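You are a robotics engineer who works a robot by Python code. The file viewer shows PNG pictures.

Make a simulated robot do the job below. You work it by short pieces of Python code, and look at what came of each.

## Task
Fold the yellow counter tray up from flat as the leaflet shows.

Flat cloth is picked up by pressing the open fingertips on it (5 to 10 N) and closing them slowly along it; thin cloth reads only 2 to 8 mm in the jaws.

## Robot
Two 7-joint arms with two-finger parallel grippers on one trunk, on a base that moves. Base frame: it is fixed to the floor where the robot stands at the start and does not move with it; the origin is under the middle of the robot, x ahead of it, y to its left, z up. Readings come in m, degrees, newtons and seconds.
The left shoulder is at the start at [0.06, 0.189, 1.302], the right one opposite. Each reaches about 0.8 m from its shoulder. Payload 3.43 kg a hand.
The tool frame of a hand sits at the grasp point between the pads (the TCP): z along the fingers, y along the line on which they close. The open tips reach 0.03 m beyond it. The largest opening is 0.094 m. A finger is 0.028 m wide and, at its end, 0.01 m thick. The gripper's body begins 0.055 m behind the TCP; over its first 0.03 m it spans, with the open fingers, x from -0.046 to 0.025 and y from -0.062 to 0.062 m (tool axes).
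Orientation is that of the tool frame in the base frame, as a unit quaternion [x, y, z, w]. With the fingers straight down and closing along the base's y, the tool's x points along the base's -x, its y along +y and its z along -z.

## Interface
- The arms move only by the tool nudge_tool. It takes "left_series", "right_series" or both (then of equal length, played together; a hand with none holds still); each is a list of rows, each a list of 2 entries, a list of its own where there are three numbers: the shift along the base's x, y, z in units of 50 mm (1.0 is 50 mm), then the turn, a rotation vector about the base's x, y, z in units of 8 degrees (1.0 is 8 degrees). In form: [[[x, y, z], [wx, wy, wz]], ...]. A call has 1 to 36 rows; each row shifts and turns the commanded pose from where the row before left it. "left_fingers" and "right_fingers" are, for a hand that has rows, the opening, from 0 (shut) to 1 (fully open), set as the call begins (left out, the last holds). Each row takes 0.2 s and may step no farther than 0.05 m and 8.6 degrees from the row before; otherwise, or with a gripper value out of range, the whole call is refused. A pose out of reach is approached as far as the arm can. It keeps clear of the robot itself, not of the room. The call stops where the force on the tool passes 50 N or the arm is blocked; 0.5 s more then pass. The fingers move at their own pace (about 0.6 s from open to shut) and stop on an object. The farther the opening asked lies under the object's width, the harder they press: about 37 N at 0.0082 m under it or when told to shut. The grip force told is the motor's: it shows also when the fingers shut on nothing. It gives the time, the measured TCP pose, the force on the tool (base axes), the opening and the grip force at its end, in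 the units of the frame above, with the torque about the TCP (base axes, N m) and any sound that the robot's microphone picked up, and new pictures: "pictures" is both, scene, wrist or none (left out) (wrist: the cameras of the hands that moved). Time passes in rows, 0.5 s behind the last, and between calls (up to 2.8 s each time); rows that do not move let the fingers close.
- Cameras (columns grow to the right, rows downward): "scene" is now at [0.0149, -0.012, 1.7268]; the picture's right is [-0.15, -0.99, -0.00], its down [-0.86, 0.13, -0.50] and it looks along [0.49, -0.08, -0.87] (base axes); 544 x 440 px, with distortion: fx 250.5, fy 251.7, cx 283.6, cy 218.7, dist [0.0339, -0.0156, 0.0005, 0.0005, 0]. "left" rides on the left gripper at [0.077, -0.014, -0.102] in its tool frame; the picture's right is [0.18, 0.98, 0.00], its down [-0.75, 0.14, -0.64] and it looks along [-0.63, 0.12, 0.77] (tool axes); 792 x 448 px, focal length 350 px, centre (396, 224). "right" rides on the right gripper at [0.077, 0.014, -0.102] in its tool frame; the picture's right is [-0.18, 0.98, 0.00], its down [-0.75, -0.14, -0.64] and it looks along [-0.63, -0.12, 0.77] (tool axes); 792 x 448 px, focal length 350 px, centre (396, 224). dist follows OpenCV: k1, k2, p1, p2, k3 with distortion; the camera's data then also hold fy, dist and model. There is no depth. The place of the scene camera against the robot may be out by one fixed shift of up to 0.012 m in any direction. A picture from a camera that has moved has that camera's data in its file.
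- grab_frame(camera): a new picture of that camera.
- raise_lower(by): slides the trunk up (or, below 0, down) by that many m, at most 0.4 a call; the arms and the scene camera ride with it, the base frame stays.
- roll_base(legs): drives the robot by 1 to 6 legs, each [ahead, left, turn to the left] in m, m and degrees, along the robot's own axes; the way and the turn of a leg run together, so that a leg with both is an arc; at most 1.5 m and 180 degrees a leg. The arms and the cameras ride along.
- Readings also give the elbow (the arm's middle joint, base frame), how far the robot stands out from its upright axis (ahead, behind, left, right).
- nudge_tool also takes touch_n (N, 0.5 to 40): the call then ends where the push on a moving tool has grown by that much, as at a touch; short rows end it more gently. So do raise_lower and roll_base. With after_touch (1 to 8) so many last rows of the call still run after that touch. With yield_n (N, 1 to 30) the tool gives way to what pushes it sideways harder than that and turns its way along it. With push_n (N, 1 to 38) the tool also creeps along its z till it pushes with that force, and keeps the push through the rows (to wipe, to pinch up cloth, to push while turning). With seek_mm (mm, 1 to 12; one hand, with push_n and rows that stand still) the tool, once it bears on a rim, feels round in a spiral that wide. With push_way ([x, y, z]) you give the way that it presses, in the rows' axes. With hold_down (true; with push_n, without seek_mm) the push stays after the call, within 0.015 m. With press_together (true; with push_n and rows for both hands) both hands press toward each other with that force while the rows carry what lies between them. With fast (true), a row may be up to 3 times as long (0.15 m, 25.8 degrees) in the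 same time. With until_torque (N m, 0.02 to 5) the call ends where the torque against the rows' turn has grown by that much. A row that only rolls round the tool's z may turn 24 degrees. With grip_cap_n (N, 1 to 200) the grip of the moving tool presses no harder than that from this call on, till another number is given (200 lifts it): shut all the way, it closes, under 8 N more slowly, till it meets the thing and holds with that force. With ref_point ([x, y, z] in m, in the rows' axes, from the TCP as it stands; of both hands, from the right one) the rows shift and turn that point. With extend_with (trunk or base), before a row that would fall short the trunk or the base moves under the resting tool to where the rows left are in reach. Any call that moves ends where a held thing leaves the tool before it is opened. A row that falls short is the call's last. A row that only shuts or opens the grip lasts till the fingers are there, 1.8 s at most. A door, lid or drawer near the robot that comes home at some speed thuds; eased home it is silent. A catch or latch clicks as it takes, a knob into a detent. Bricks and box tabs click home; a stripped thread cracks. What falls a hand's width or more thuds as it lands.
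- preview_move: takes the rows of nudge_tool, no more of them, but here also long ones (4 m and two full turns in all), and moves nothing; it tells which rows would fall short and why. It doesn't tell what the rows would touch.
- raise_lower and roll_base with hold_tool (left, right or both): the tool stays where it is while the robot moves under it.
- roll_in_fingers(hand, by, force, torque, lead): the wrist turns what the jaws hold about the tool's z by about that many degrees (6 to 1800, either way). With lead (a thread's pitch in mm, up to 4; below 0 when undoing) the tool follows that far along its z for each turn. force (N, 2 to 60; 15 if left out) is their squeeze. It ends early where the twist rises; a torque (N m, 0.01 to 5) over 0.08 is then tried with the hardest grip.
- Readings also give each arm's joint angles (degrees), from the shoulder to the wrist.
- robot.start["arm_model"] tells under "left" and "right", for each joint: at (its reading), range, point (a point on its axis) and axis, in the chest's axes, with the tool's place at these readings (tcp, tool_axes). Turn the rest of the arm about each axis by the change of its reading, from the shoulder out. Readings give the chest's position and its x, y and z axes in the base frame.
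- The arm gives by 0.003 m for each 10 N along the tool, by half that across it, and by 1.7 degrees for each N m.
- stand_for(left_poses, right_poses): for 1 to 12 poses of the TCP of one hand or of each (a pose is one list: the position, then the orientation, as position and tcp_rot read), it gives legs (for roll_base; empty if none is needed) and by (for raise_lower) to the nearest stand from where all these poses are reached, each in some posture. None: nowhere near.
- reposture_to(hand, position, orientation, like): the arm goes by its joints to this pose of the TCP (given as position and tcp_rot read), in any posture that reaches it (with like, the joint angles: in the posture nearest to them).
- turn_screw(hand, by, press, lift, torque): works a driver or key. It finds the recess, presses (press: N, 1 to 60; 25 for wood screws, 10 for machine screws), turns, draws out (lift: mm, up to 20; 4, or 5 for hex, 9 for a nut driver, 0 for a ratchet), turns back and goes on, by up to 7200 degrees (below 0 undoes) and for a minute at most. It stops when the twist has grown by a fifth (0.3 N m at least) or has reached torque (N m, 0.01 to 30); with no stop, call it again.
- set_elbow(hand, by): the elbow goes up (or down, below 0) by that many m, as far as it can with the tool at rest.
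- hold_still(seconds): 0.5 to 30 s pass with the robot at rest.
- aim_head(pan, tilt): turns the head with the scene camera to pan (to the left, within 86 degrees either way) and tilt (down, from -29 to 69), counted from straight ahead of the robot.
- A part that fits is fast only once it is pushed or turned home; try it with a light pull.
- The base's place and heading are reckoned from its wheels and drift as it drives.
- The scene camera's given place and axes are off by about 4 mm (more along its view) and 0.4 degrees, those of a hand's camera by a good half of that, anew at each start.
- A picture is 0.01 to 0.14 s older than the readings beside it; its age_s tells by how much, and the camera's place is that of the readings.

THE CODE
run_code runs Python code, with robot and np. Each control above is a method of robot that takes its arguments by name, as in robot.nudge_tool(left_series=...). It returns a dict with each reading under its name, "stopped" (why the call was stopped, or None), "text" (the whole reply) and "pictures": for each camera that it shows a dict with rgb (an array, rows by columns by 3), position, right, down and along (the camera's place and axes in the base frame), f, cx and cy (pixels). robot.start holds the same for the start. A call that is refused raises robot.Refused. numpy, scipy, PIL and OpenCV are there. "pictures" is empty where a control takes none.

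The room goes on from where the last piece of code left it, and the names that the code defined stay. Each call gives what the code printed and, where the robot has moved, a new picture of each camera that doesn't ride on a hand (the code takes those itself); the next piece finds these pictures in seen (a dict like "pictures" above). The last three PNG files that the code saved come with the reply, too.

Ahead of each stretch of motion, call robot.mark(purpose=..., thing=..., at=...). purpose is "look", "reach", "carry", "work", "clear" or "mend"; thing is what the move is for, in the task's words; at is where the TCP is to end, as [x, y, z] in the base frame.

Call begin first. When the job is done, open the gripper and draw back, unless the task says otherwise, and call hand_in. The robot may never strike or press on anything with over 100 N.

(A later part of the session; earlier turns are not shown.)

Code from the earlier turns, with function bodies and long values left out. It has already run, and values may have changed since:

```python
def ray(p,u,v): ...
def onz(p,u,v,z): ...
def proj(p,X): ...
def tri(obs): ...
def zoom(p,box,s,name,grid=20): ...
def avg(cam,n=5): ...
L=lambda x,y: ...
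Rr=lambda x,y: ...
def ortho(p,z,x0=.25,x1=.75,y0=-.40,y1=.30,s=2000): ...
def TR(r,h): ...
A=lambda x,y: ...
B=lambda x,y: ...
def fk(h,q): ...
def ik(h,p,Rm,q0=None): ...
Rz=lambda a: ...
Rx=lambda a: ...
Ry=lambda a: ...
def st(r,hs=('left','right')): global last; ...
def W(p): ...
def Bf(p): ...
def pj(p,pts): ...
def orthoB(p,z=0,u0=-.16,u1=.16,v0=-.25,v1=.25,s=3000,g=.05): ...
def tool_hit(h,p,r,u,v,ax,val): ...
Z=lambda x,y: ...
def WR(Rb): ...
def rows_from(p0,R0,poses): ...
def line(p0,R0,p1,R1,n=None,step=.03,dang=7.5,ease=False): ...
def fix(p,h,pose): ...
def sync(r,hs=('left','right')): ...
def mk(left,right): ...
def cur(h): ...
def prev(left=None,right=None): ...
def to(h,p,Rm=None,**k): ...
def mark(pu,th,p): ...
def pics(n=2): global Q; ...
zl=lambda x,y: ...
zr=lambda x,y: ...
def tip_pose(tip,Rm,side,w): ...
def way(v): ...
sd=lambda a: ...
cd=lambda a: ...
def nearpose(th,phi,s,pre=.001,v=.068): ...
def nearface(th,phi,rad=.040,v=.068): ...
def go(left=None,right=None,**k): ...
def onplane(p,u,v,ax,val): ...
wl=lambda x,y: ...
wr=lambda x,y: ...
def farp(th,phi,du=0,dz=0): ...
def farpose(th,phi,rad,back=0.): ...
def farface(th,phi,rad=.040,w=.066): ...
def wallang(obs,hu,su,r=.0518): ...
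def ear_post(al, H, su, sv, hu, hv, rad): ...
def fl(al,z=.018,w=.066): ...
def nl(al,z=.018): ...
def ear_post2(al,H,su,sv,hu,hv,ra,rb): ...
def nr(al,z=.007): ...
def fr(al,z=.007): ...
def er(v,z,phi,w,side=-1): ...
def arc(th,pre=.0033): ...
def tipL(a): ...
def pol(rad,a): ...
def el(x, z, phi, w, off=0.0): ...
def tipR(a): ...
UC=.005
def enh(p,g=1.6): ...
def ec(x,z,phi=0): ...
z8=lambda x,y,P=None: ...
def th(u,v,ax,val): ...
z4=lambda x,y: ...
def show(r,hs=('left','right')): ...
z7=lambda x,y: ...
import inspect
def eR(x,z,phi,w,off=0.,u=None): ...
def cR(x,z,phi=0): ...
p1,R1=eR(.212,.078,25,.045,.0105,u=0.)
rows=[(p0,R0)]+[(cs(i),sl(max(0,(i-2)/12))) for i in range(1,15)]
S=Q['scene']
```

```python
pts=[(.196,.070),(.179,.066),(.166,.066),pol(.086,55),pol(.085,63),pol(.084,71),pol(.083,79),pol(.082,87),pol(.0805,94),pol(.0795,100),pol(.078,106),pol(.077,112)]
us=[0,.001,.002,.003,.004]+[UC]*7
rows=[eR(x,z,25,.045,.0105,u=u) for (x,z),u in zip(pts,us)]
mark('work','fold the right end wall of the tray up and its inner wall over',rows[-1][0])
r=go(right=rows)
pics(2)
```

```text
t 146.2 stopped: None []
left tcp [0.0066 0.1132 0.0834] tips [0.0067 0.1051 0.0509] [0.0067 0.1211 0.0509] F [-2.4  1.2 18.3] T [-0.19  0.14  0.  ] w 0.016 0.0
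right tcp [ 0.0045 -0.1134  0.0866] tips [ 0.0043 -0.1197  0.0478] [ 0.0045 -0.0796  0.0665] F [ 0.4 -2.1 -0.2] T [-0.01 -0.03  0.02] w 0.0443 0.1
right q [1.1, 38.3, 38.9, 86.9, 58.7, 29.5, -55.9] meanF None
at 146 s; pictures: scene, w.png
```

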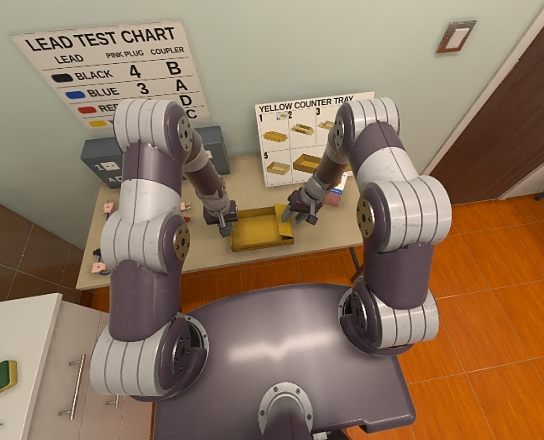

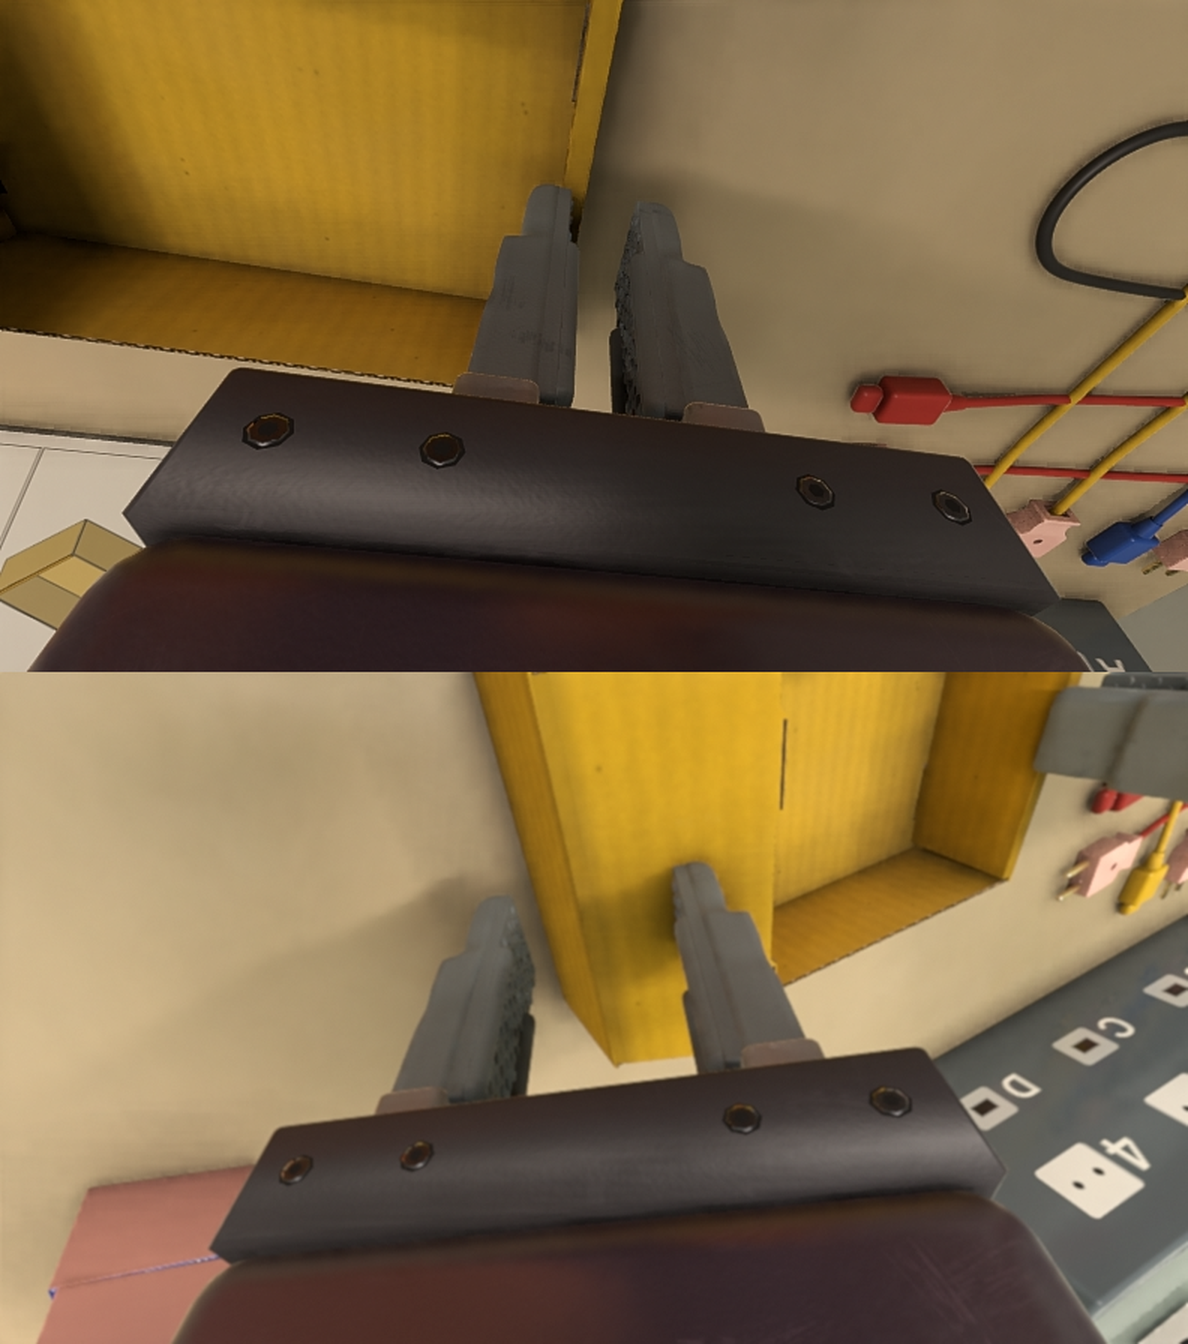

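```python
print('outer bottom',np.round(onplane(*wr(563,997),2,-.0005),4),np.round(onplane(*wr(474,675),2,-.0005),4),'top',np.round(onplane(*wr(614,1063),0,.069),4),np.round(onplane(*wr(527,675),2,.052),4))
pts=[(.0815,.0652,25),(.078,.063,25),(.075,.059,24.5),(.072,.055,24),(.0695,.050,22),(.068,.045,20),(.0677,.042,18.3),(.0677,.039,16.6),(.068,.036,15)]
rows=[eR(x,z,f,.045) for x,z,f in pts]
mark('work','roll the right inner wall down over the ears',rows[-1][0])
r=go(right=rows)
pics(2)
```

```text
outer bottom [ 0.0701 -0.1038 -0.0005] [-0.0563 -0.1025 -0.0005] top [ 0.069  -0.1035  0.0512] [-0.0584 -0.1029  0.052 ]
t 149.1 stopped: None []
left tcp [0.0066 0.1133 0.0833] tips [0.0067 0.1051 0.0508] [0.0068 0.1214 0.0508] F [-2.7  0.4 17.6] T [-0.14  0.15 -0.06] w 0.0163 0.2
right tcp [ 0.0068 -0.091   0.0617] tips [ 0.0064 -0.1041  0.0245] [ 0.0067 -0.061   0.0361] F [ 0.5 -0.3  1.2] T [ 0.08 -0.04 -0.03] w 0.0446 0.5
right q [-7.3, 44.1, 33.2, 88.5, 50.8, 19.4, -41.0] meanF None
at 149 s; pictures: scene, w.png
```

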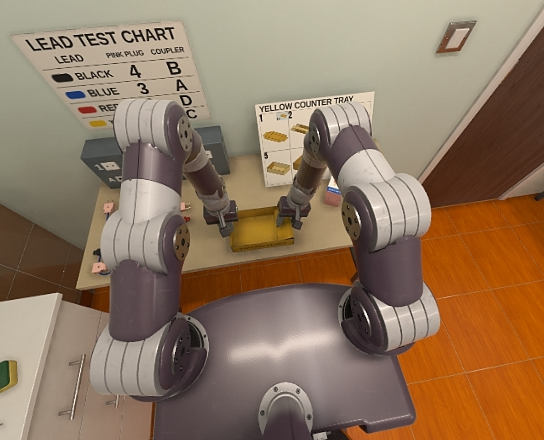

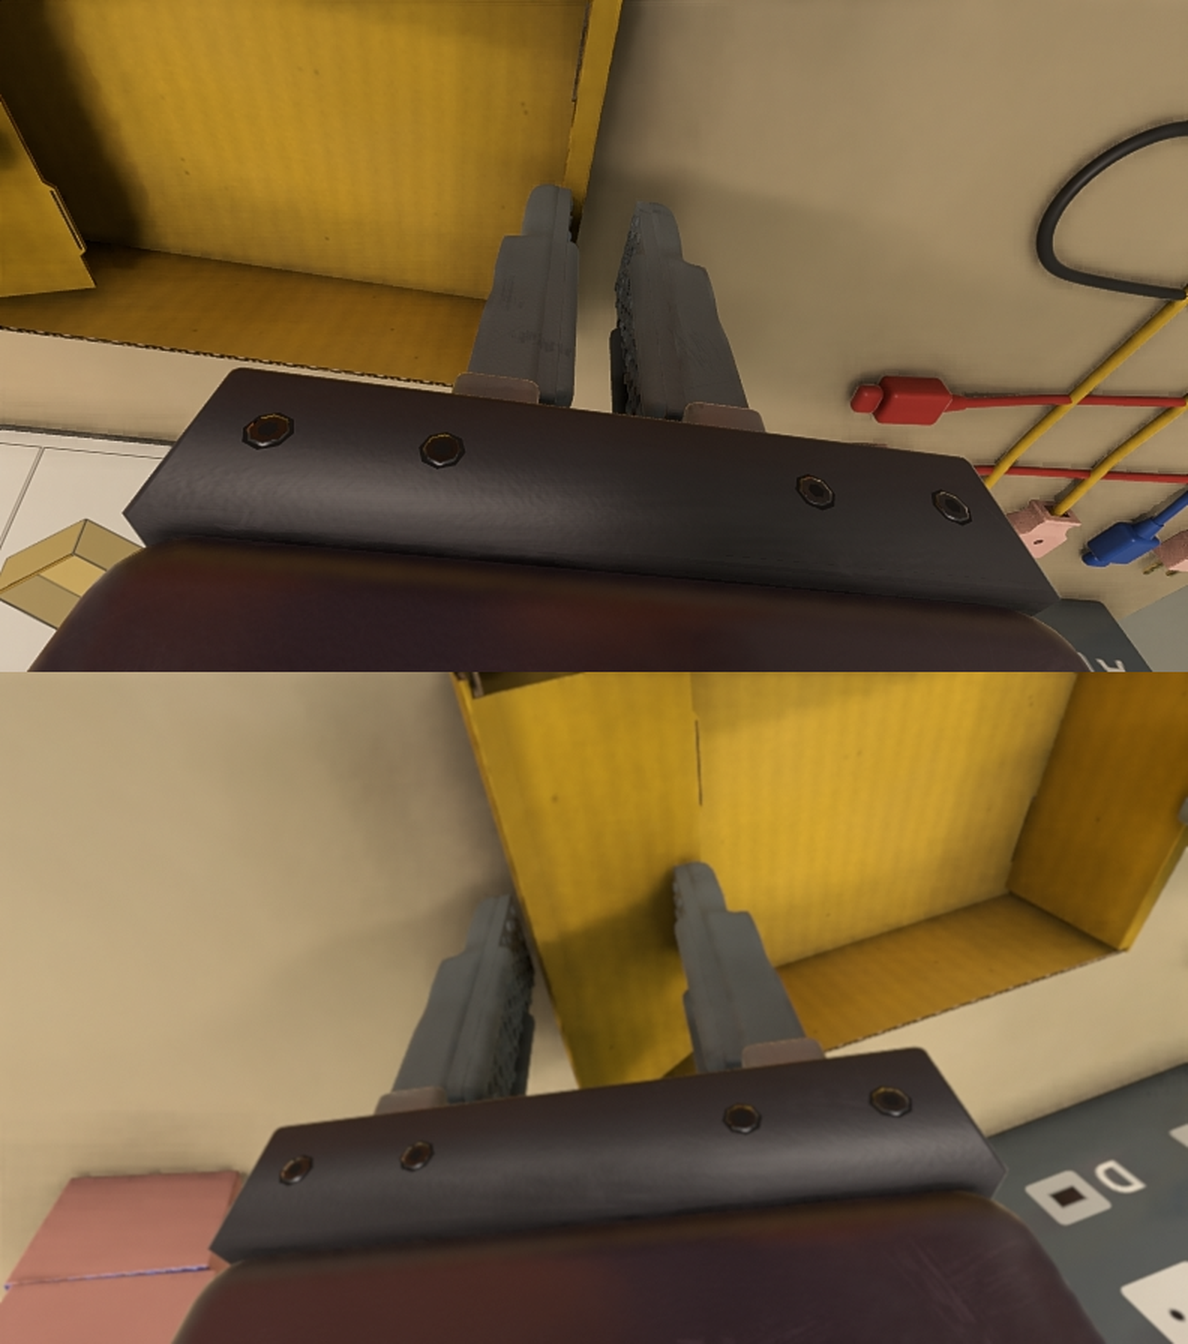

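```python
rows=[cR(x,z,f) for x,z,f in [(.0935,.030,12),(.0975,.030,8.5),(.101,.030,5),(.104,.030,2),(.1062,.030,-1),(.1062,.030,-1),(.1062,.030,-1)]]
mark('work','press the right inner wall out against the ears',rows[-1][0])
r=go(right=rows,rw=0,grip_cap_n=7)
pics(2)
zoom(enh(Q['right'],1.2),(300,0,480,180),6,'z.png')
```

```text
t 151.7 stopped: None []
left tcp [0.0055 0.1132 0.0833] tips [0.0057 0.1049 0.0508] [0.0058 0.1212 0.0508] F [-2.6 -1.3 19.1] T [-0.23  0.11 -0.05] w 0.0163 1.5
right tcp [ 0.0056 -0.0996  0.0617] tips [ 0.0055 -0.1067  0.0293] [ 0.0055 -0.0935  0.0291] F [ 1.1  3.7 -0.2] T [ 0.09 -0.03 -0.02] w 0.0132 3.9
right q [-14.5, 53.4, 13.4, 100.5, -3.2, 13.1, 18.1] meanF [-0.25  2.32  1.36]
at 152 s; pictures: scene, w.png, z.png
```

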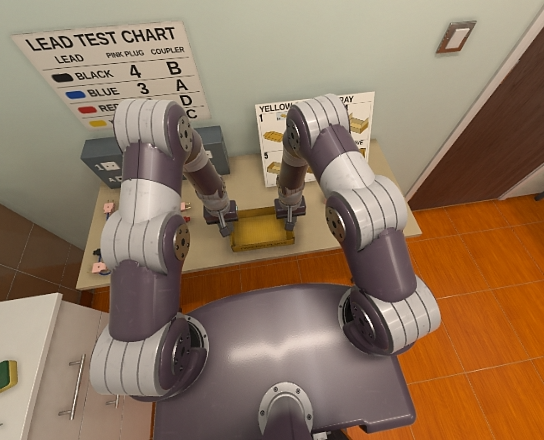

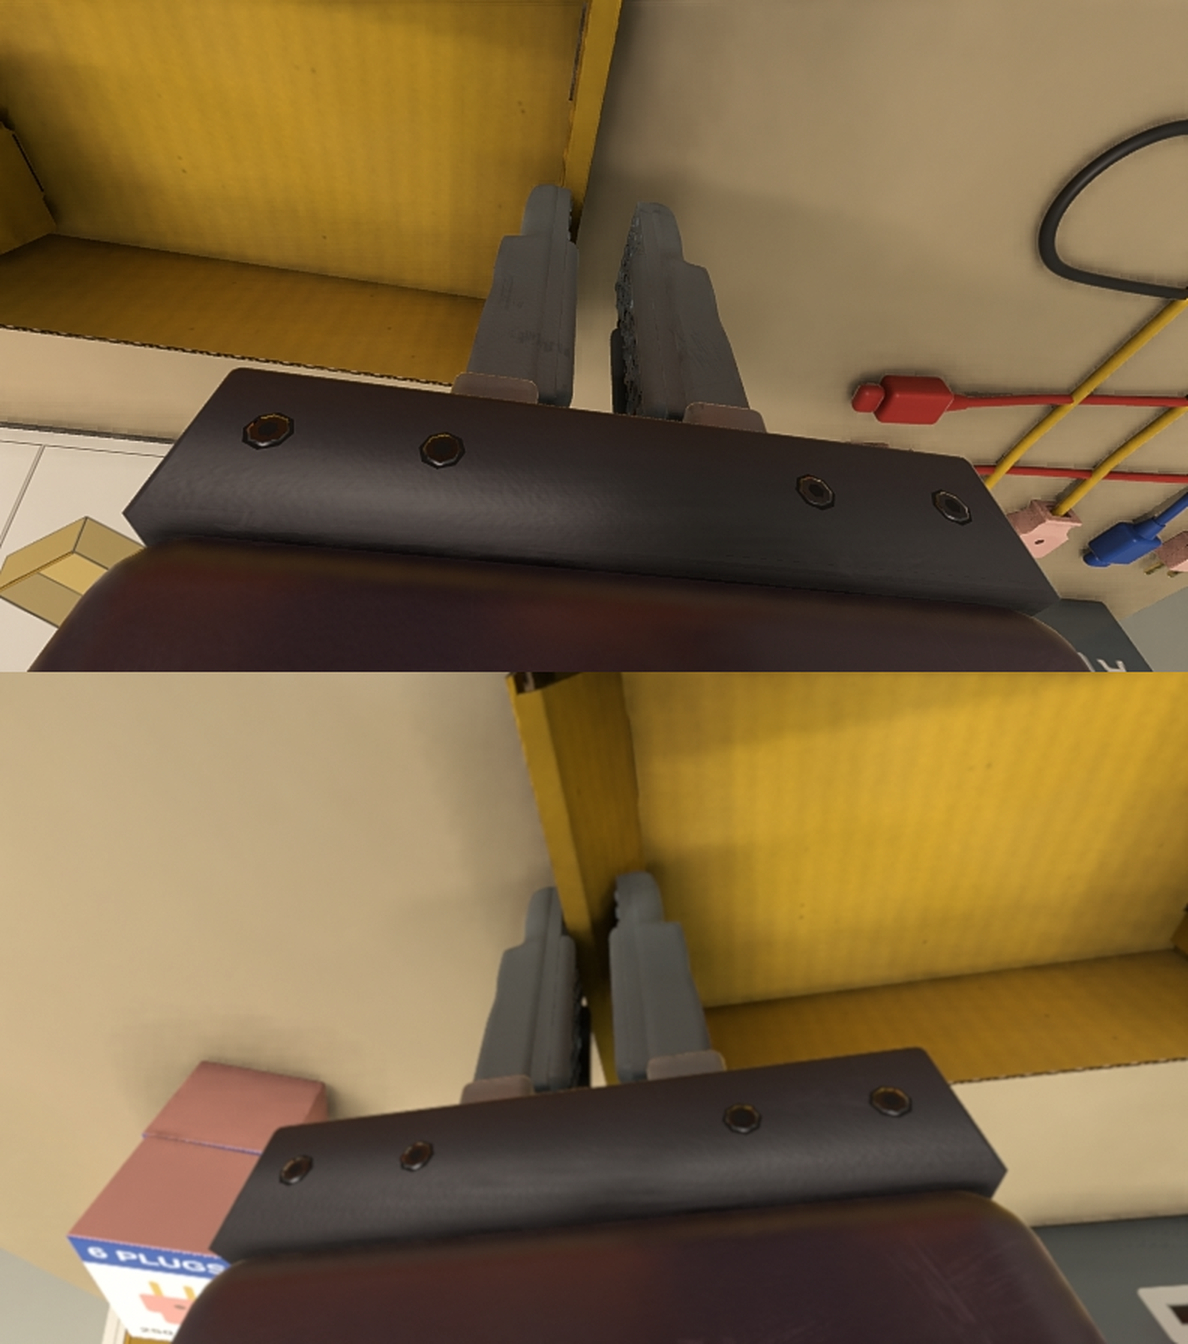

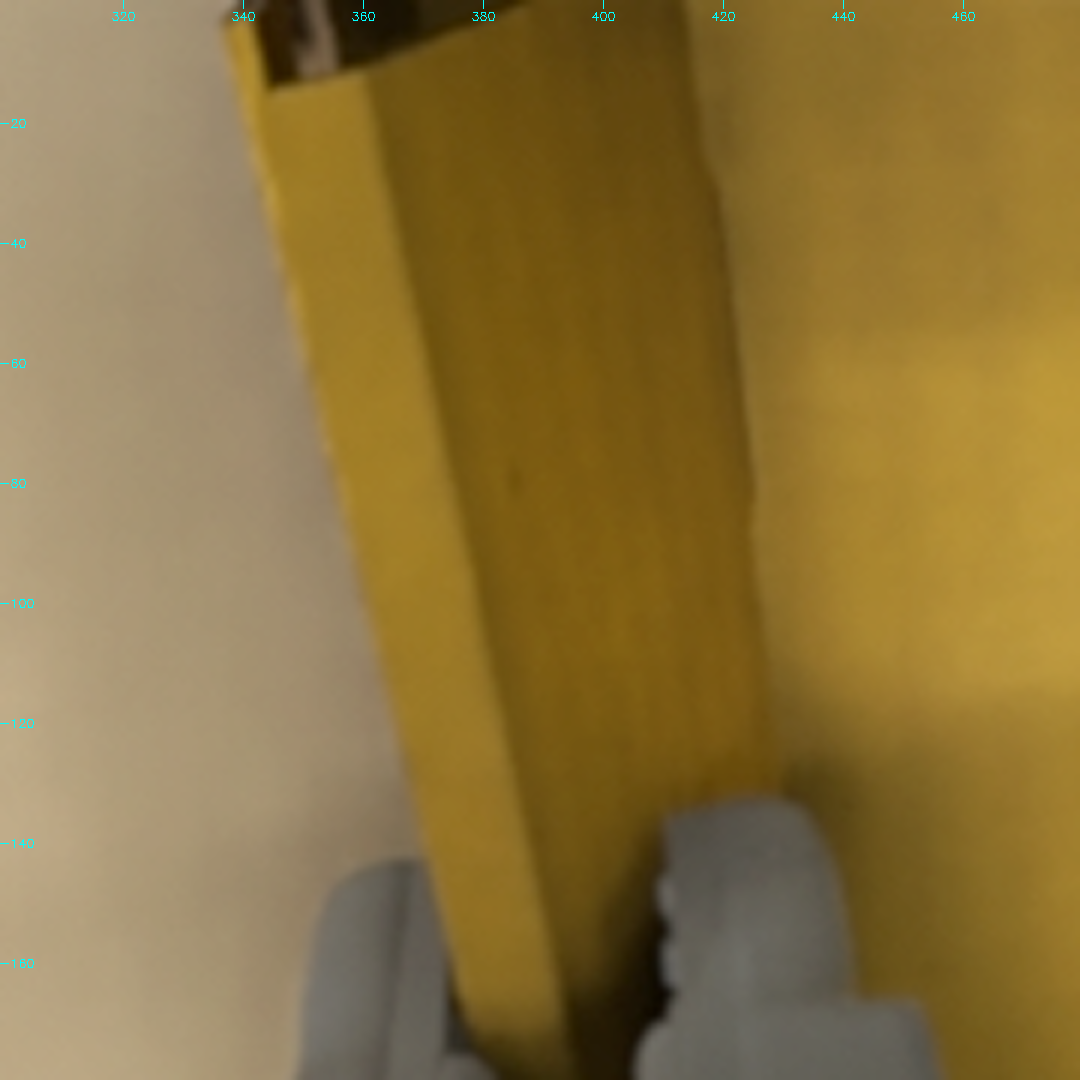

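```python
P=cR(.1062,.030,-1)
r=go(right=[P,P,P],rw=0,grip_cap_n=22)
pics(2)
zoom(enh(Q['right'],1.2),(300,0,480,180),6,'z.png')
zoom(enh(Q['left'],1.8),(0,50,120,190),8,'z2.png')
```

```text
t 152.5 stopped: None []
left tcp [0.0054 0.1132 0.0833] tips [0.0056 0.1051 0.0508] [0.0057 0.1209 0.0508] F [-2.5 -1.6 16.5] T [-0.19  0.11 -0.06] w 0.0158 0.6
right tcp [ 0.0055 -0.0997  0.0618] tips [ 0.0054 -0.1057  0.0293] [ 0.0055 -0.094   0.0293] F [2.6 1.7 1.1] T [ 0.35  0.08 -0.07] w 0.0117 19.7
right q [-14.2, 53.3, 13.4, 100.7, -0.9, 12.8, 15.7] meanF [1.54 2.67 1.33]
at 153 s; pictures: scene, w.png, z.png, z2.png
```

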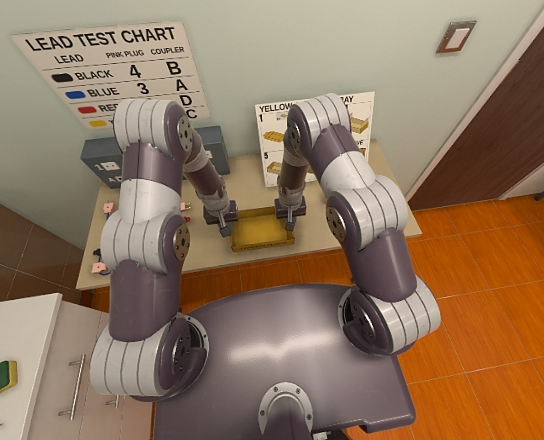

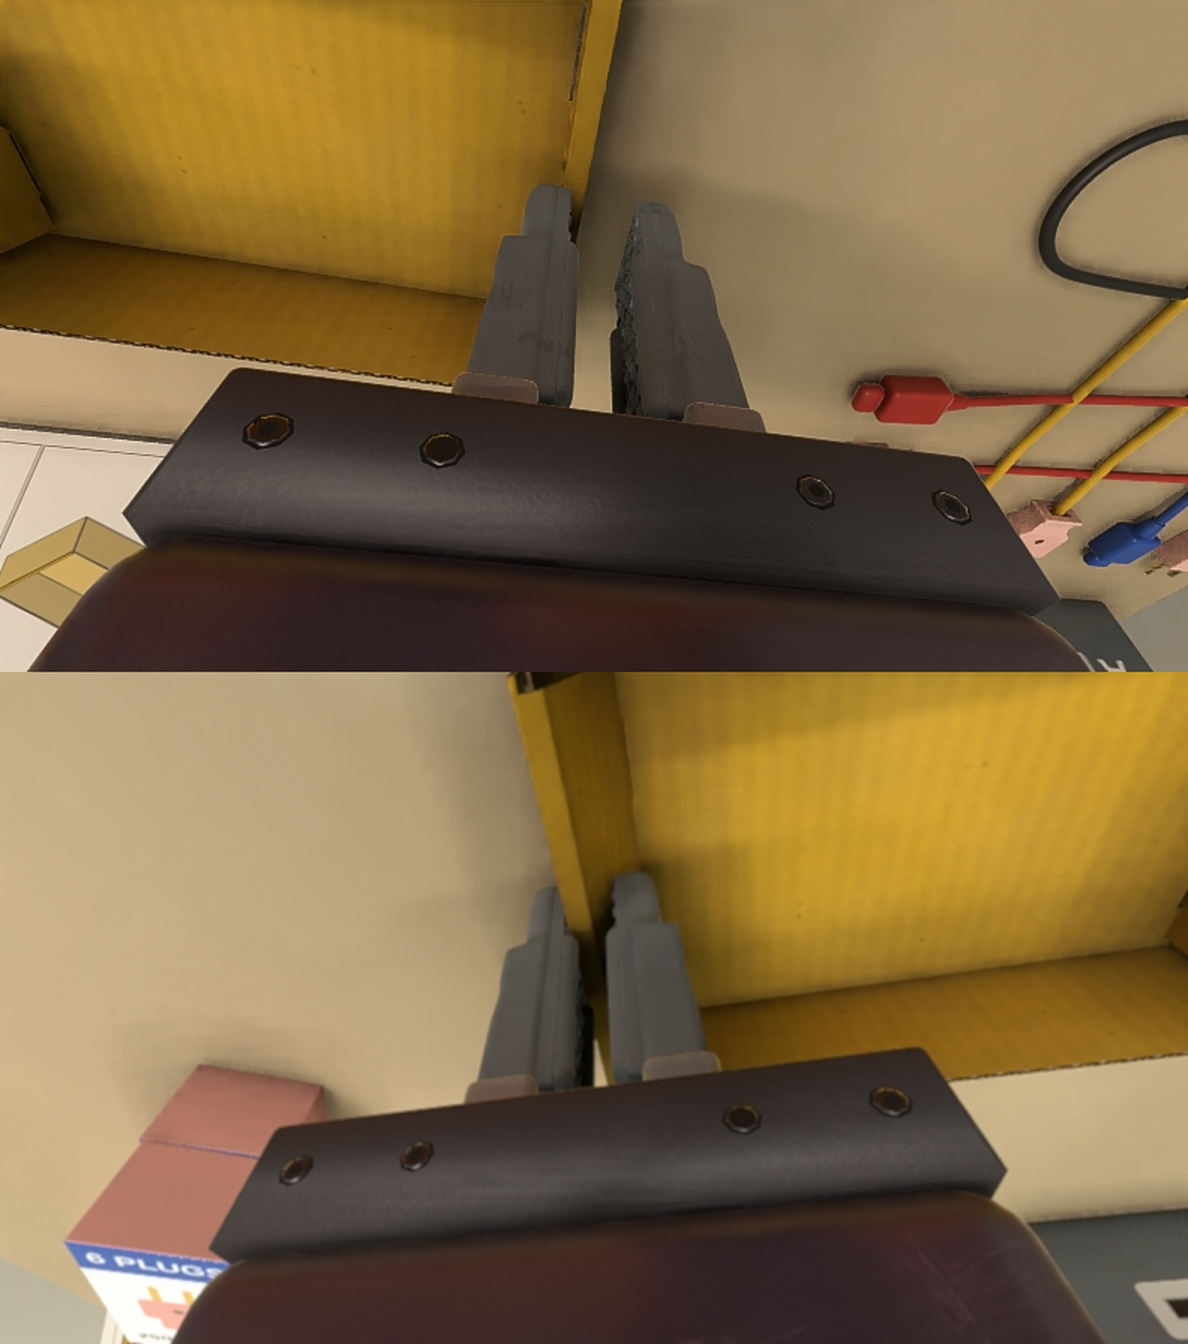

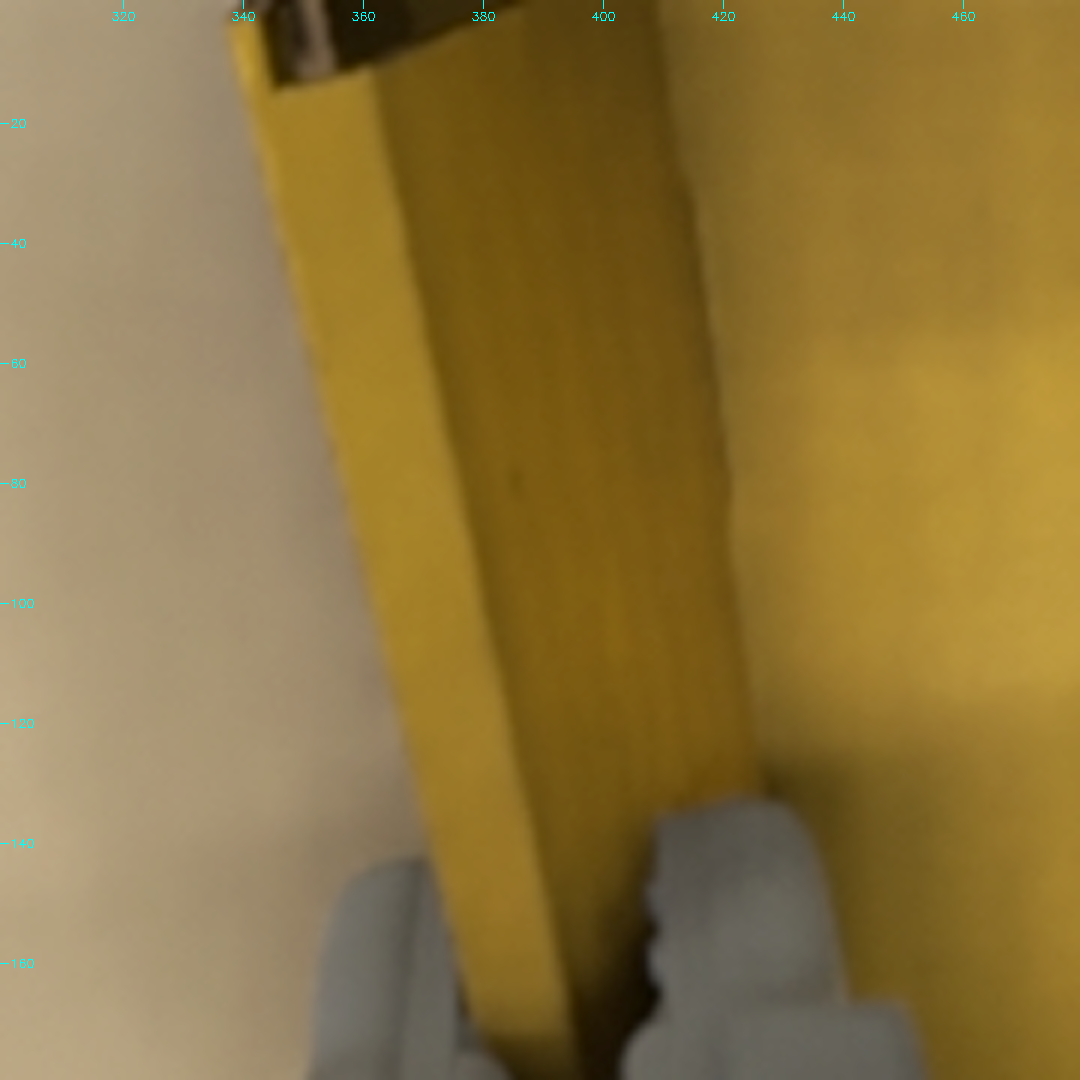

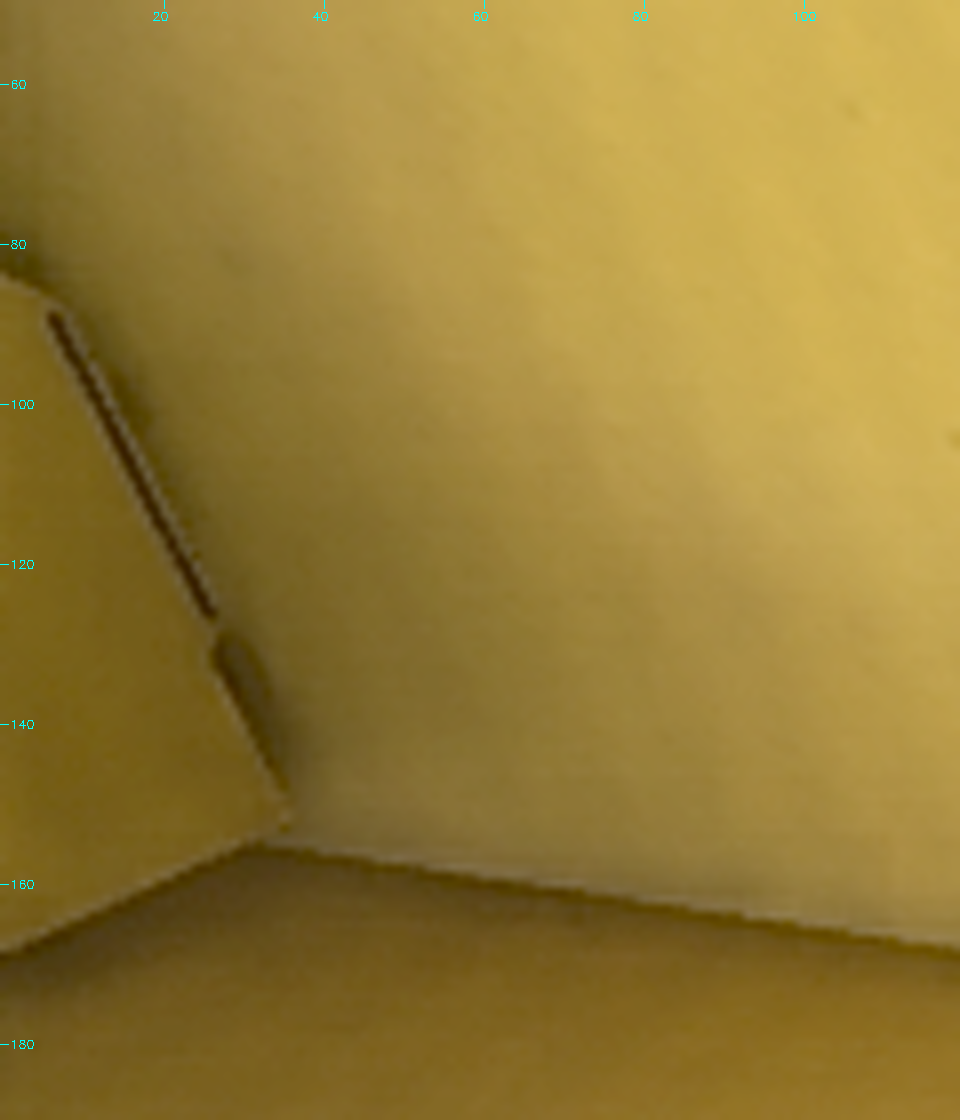

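```python
g=robot.grab_frame(camera='right');print(g['text'][:600])
if 'right_position' in g: show(g)
pics(3)
zoom(enh(Q['right'],1.2),(300,0,480,180),6,'z.png')
zoom(enh(Q['left'],1.8),(0,50,120,190),8,'z2.png')
```

```text
taken
at 153 s; pictures: w.png, z.png, z2.png
```

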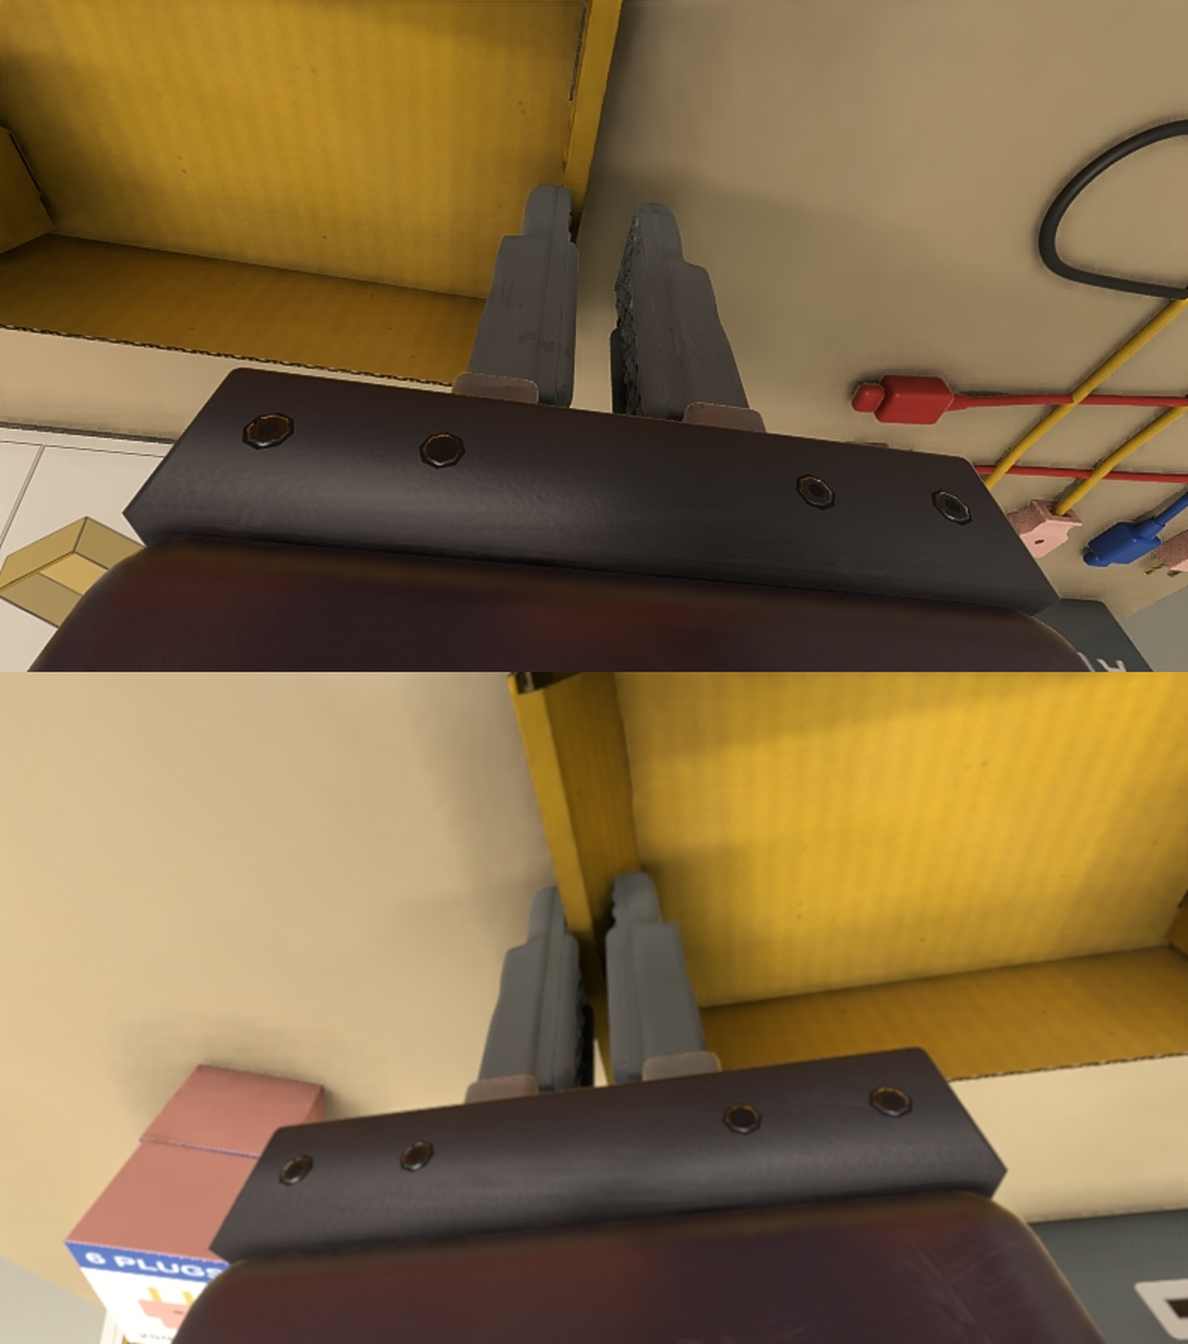

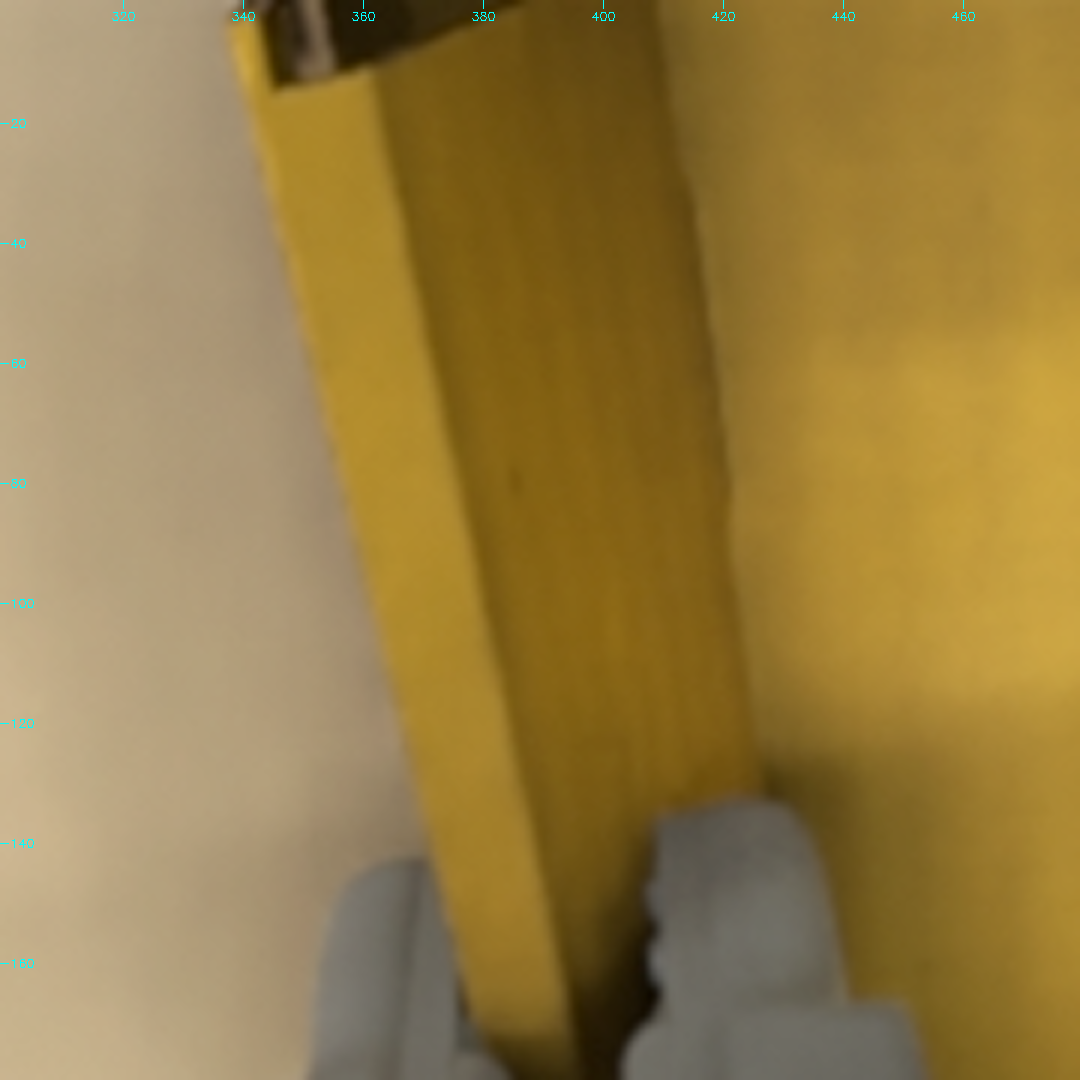

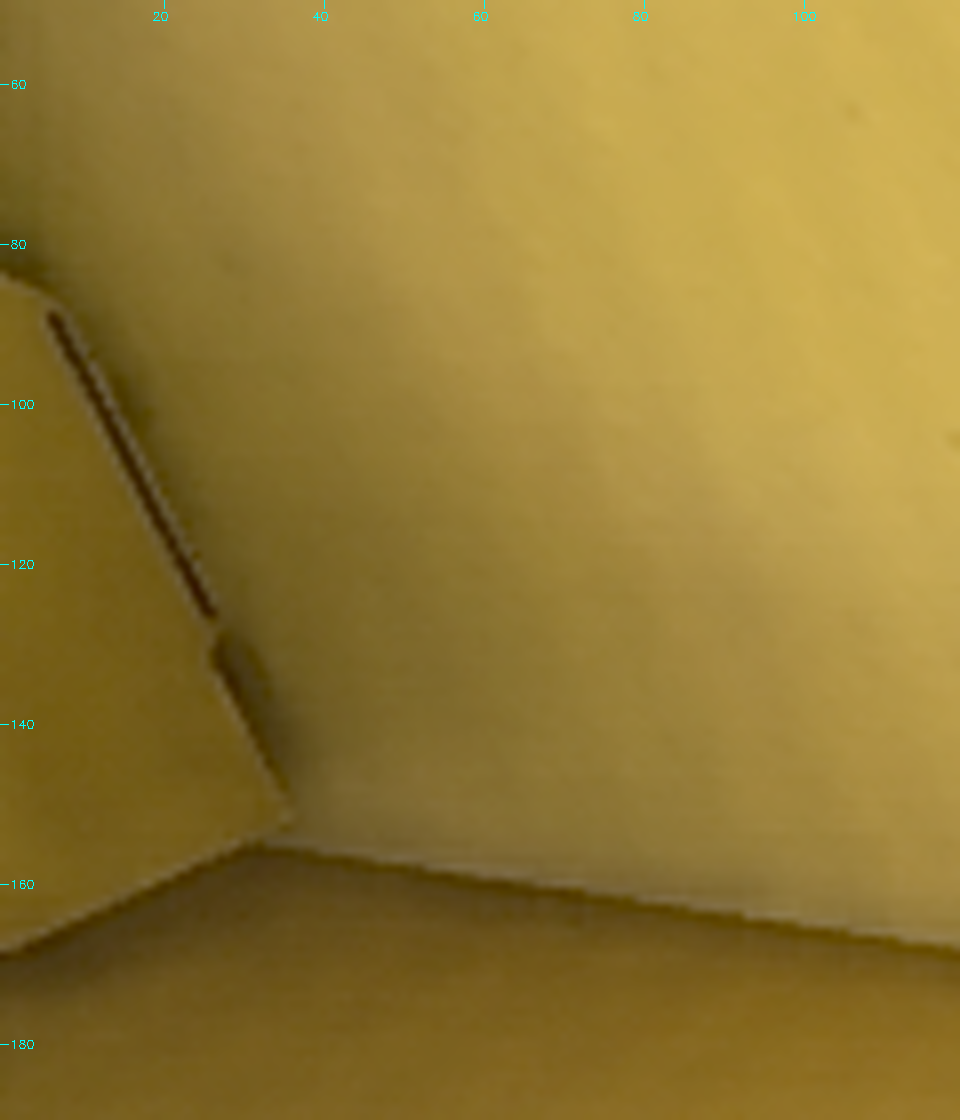

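```python
Lc,Rc=Q['left'],Q['right']
for z in (-.001,0,.001,.002,.003):
    print(z,'L tab',np.round(onplane(Lc,27.3,126.5,2,z),4),np.round(onplane(Lc,8,88,2,z),4),'R tab',np.round(onplane(Rc,414.5,31,2,z),4),np.round(onplane(Rc,421.5,84,2,z),4))
print('corner',np.round(onplane(Lc,36.3,152,2,.002),4),'floor/wall',np.round(onplane(Lc,60,159,2,0),4),np.round(onplane(Lc,119,168,2,0),4))
for z in (.051,.053,.055):
    print(z,'top out',np.round(onplane(Rc,375,160,2,z),4),'strip out',np.round(onplane(Rc,344.5,14.5,2,z),4),'strip in',np.round(onplane(Rc,361,11.5,2,z),4),np.round(onplane(Rc,392,160,2,z),4),'ear',np.round(onplane(Rc,351,6,2,z),4))
zoom(enh(Q['left'],1.2),(330,0,450,130),8,'z.png')
zoom(enh(Q['scene'],1.3),(215,190,320,260),10,'s.png')
```

```text
-0.001 L tab [ 0.0529 -0.0862 -0.001 ] [ 0.0314 -0.0856 -0.001 ] R tab [-0.0393 -0.0849 -0.001 ] [-0.017 -0.085 -0.001]
0 L tab [ 0.0523 -0.0852  0.    ] [ 0.0309 -0.0846  0.    ] R tab [-0.0395 -0.0849 -0.    ] [-0.0173 -0.0851  0.    ]
0.001 L tab [ 0.0516 -0.0841  0.001 ] [ 0.0304 -0.0835  0.001 ] R tab [-0.0397 -0.0849  0.001 ] [-0.0177 -0.0851  0.001 ]
0.002 L tab [ 0.0509 -0.0831  0.002 ] [ 0.0298 -0.0825  0.002 ] R tab [-0.0399 -0.0849  0.002 ] [-0.018  -0.0851  0.002 ]
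0.003 L tab [ 0.0503 -0.0821  0.003 ] [ 0.0293 -0.0815  0.003 ] R tab [-0.0401 -0.0849  0.003 ] [-0.0183 -0.0851  0.003 ]
corner [ 0.0672 -0.0857  0.002 ] floor/wall [ 0.0712 -0.0762  0.    ] [ 0.0714 -0.0438  0.    ]
0.051 top out [-0.0104 -0.1062  0.051 ] strip out [-0.0574 -0.1042  0.051 ] strip in [-0.0573 -0.0994  0.051 ] [-0.0092 -0.1     0.051 ] ear [-0.0591 -0.1018  0.051 ]
0.053 top out [-0.0115 -0.1058  0.053 ] strip out [-0.0577 -0.1039  0.053 ] strip in [-0.0575 -0.0992  0.053 ] [-0.0103 -0.0998  0.053 ] ear [-0.0593 -0.1016  0.053 ]
0.055 top out [-0.0125 -0.1055  0.055 ] strip out [-0.0579 -0.1036  0.055 ] strip in [-0.0578 -0.0989  0.055 ] [-0.0114 -0.0995  0.055 ] ear [-0.0595 -0.1013  0.055 ]
at 153 s; pictures: z.png, s.png
```

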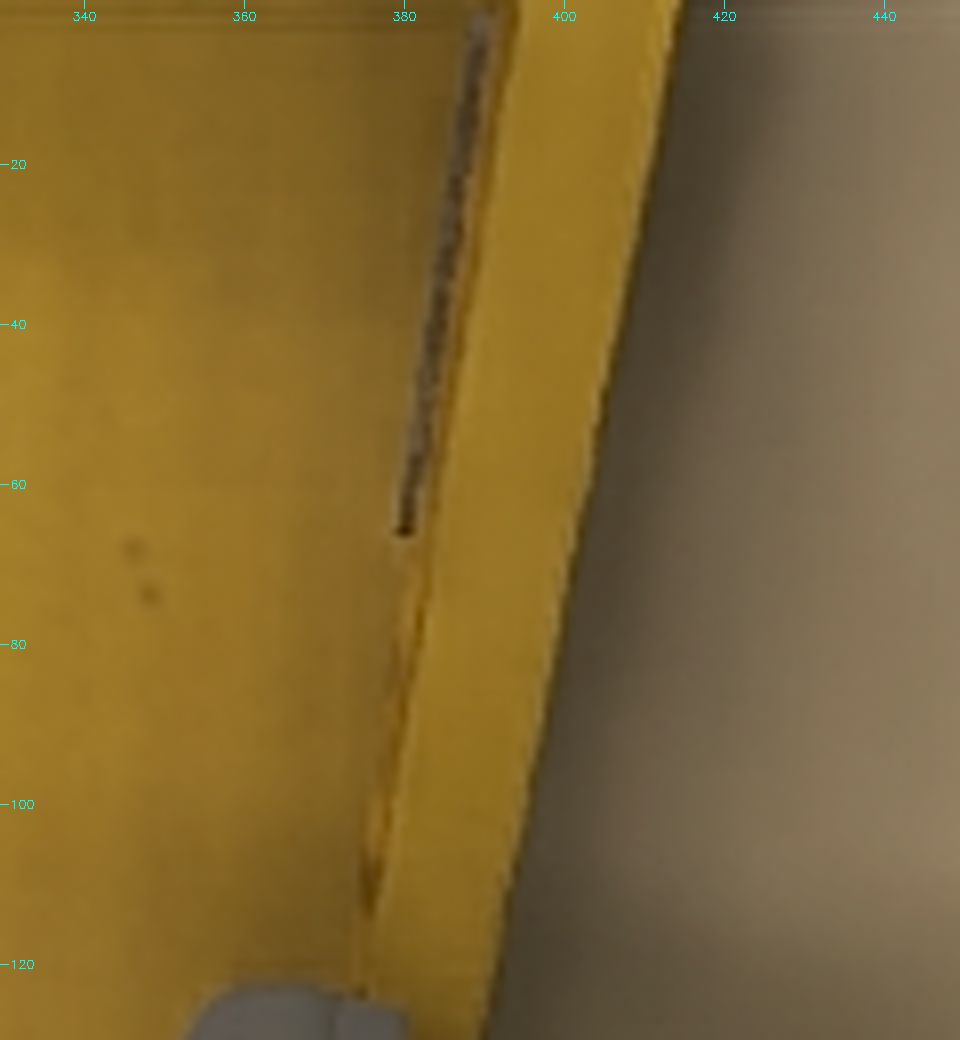

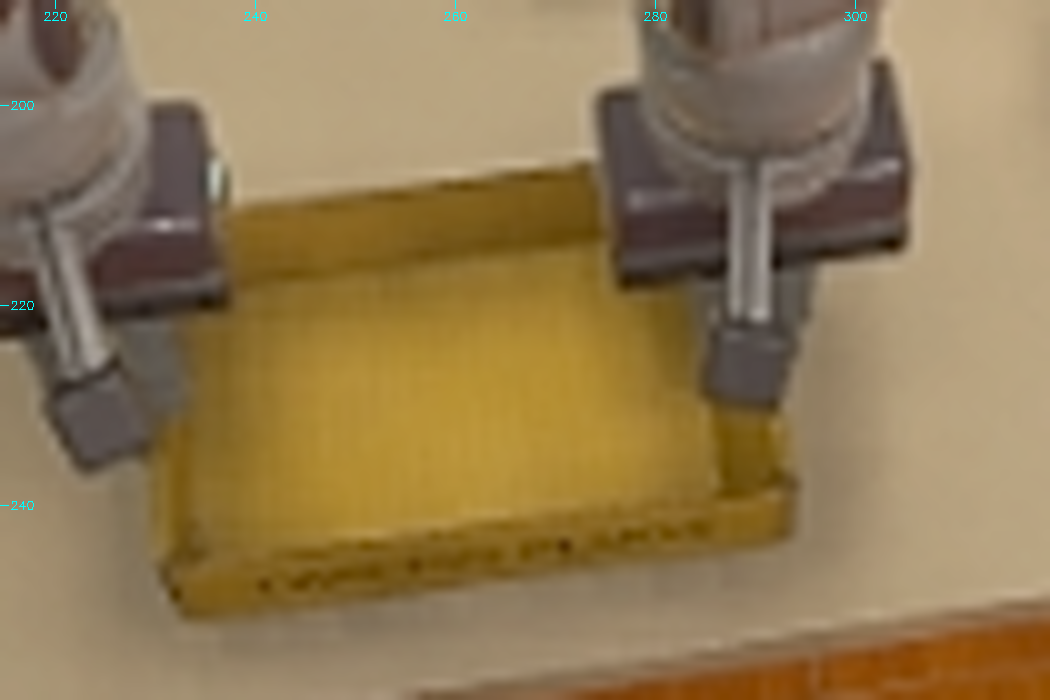

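```python
rows=[eR(x,z,f,.022) for x,z,f in [(.097,.026,-2),(.0975,.022,-3),(.099,.0225,-3),(.1005,.0232,-3),(.102,.0238,-3),(.1033,.0243,-3),(.1045,.0247,-3),(.1045,.0247,-3)]]
mark('work','press the right inner wall out against the ears',rows[-1][0])
r=go(right=rows,rw=.022)
pics(2)
zoom(enh(Q['right'],1.2),(300,0,480,180),6,'z.png')
zoom(enh(Q['left'],1.8),(0,50,120,190),8,'z2.png')
```

```text
resync right 0.005
t 154.4 stopped: None []
left tcp [0.0062 0.1126 0.0832] tips [0.0064 0.1036 0.0508] [0.0065 0.1208 0.0506] F [-1.  -8.1 16.6] T [-0.38  0.14  0.02] w 0.0172 3.7
right tcp [ 0.0048 -0.1032  0.0557] tips [ 0.0047 -0.1163  0.0237] [ 0.0048 -0.0928  0.0227] F [-0.2 14.9 -0.2] T [ 0.39  0.04 -0.01] w 0.0235 7.0
right q [-14.6, 54.0, 14.1, 99.8, -10.1, 13.0, 25.0] meanF None
at 154 s; pictures: scene, w.png, z.png, z2.png
```

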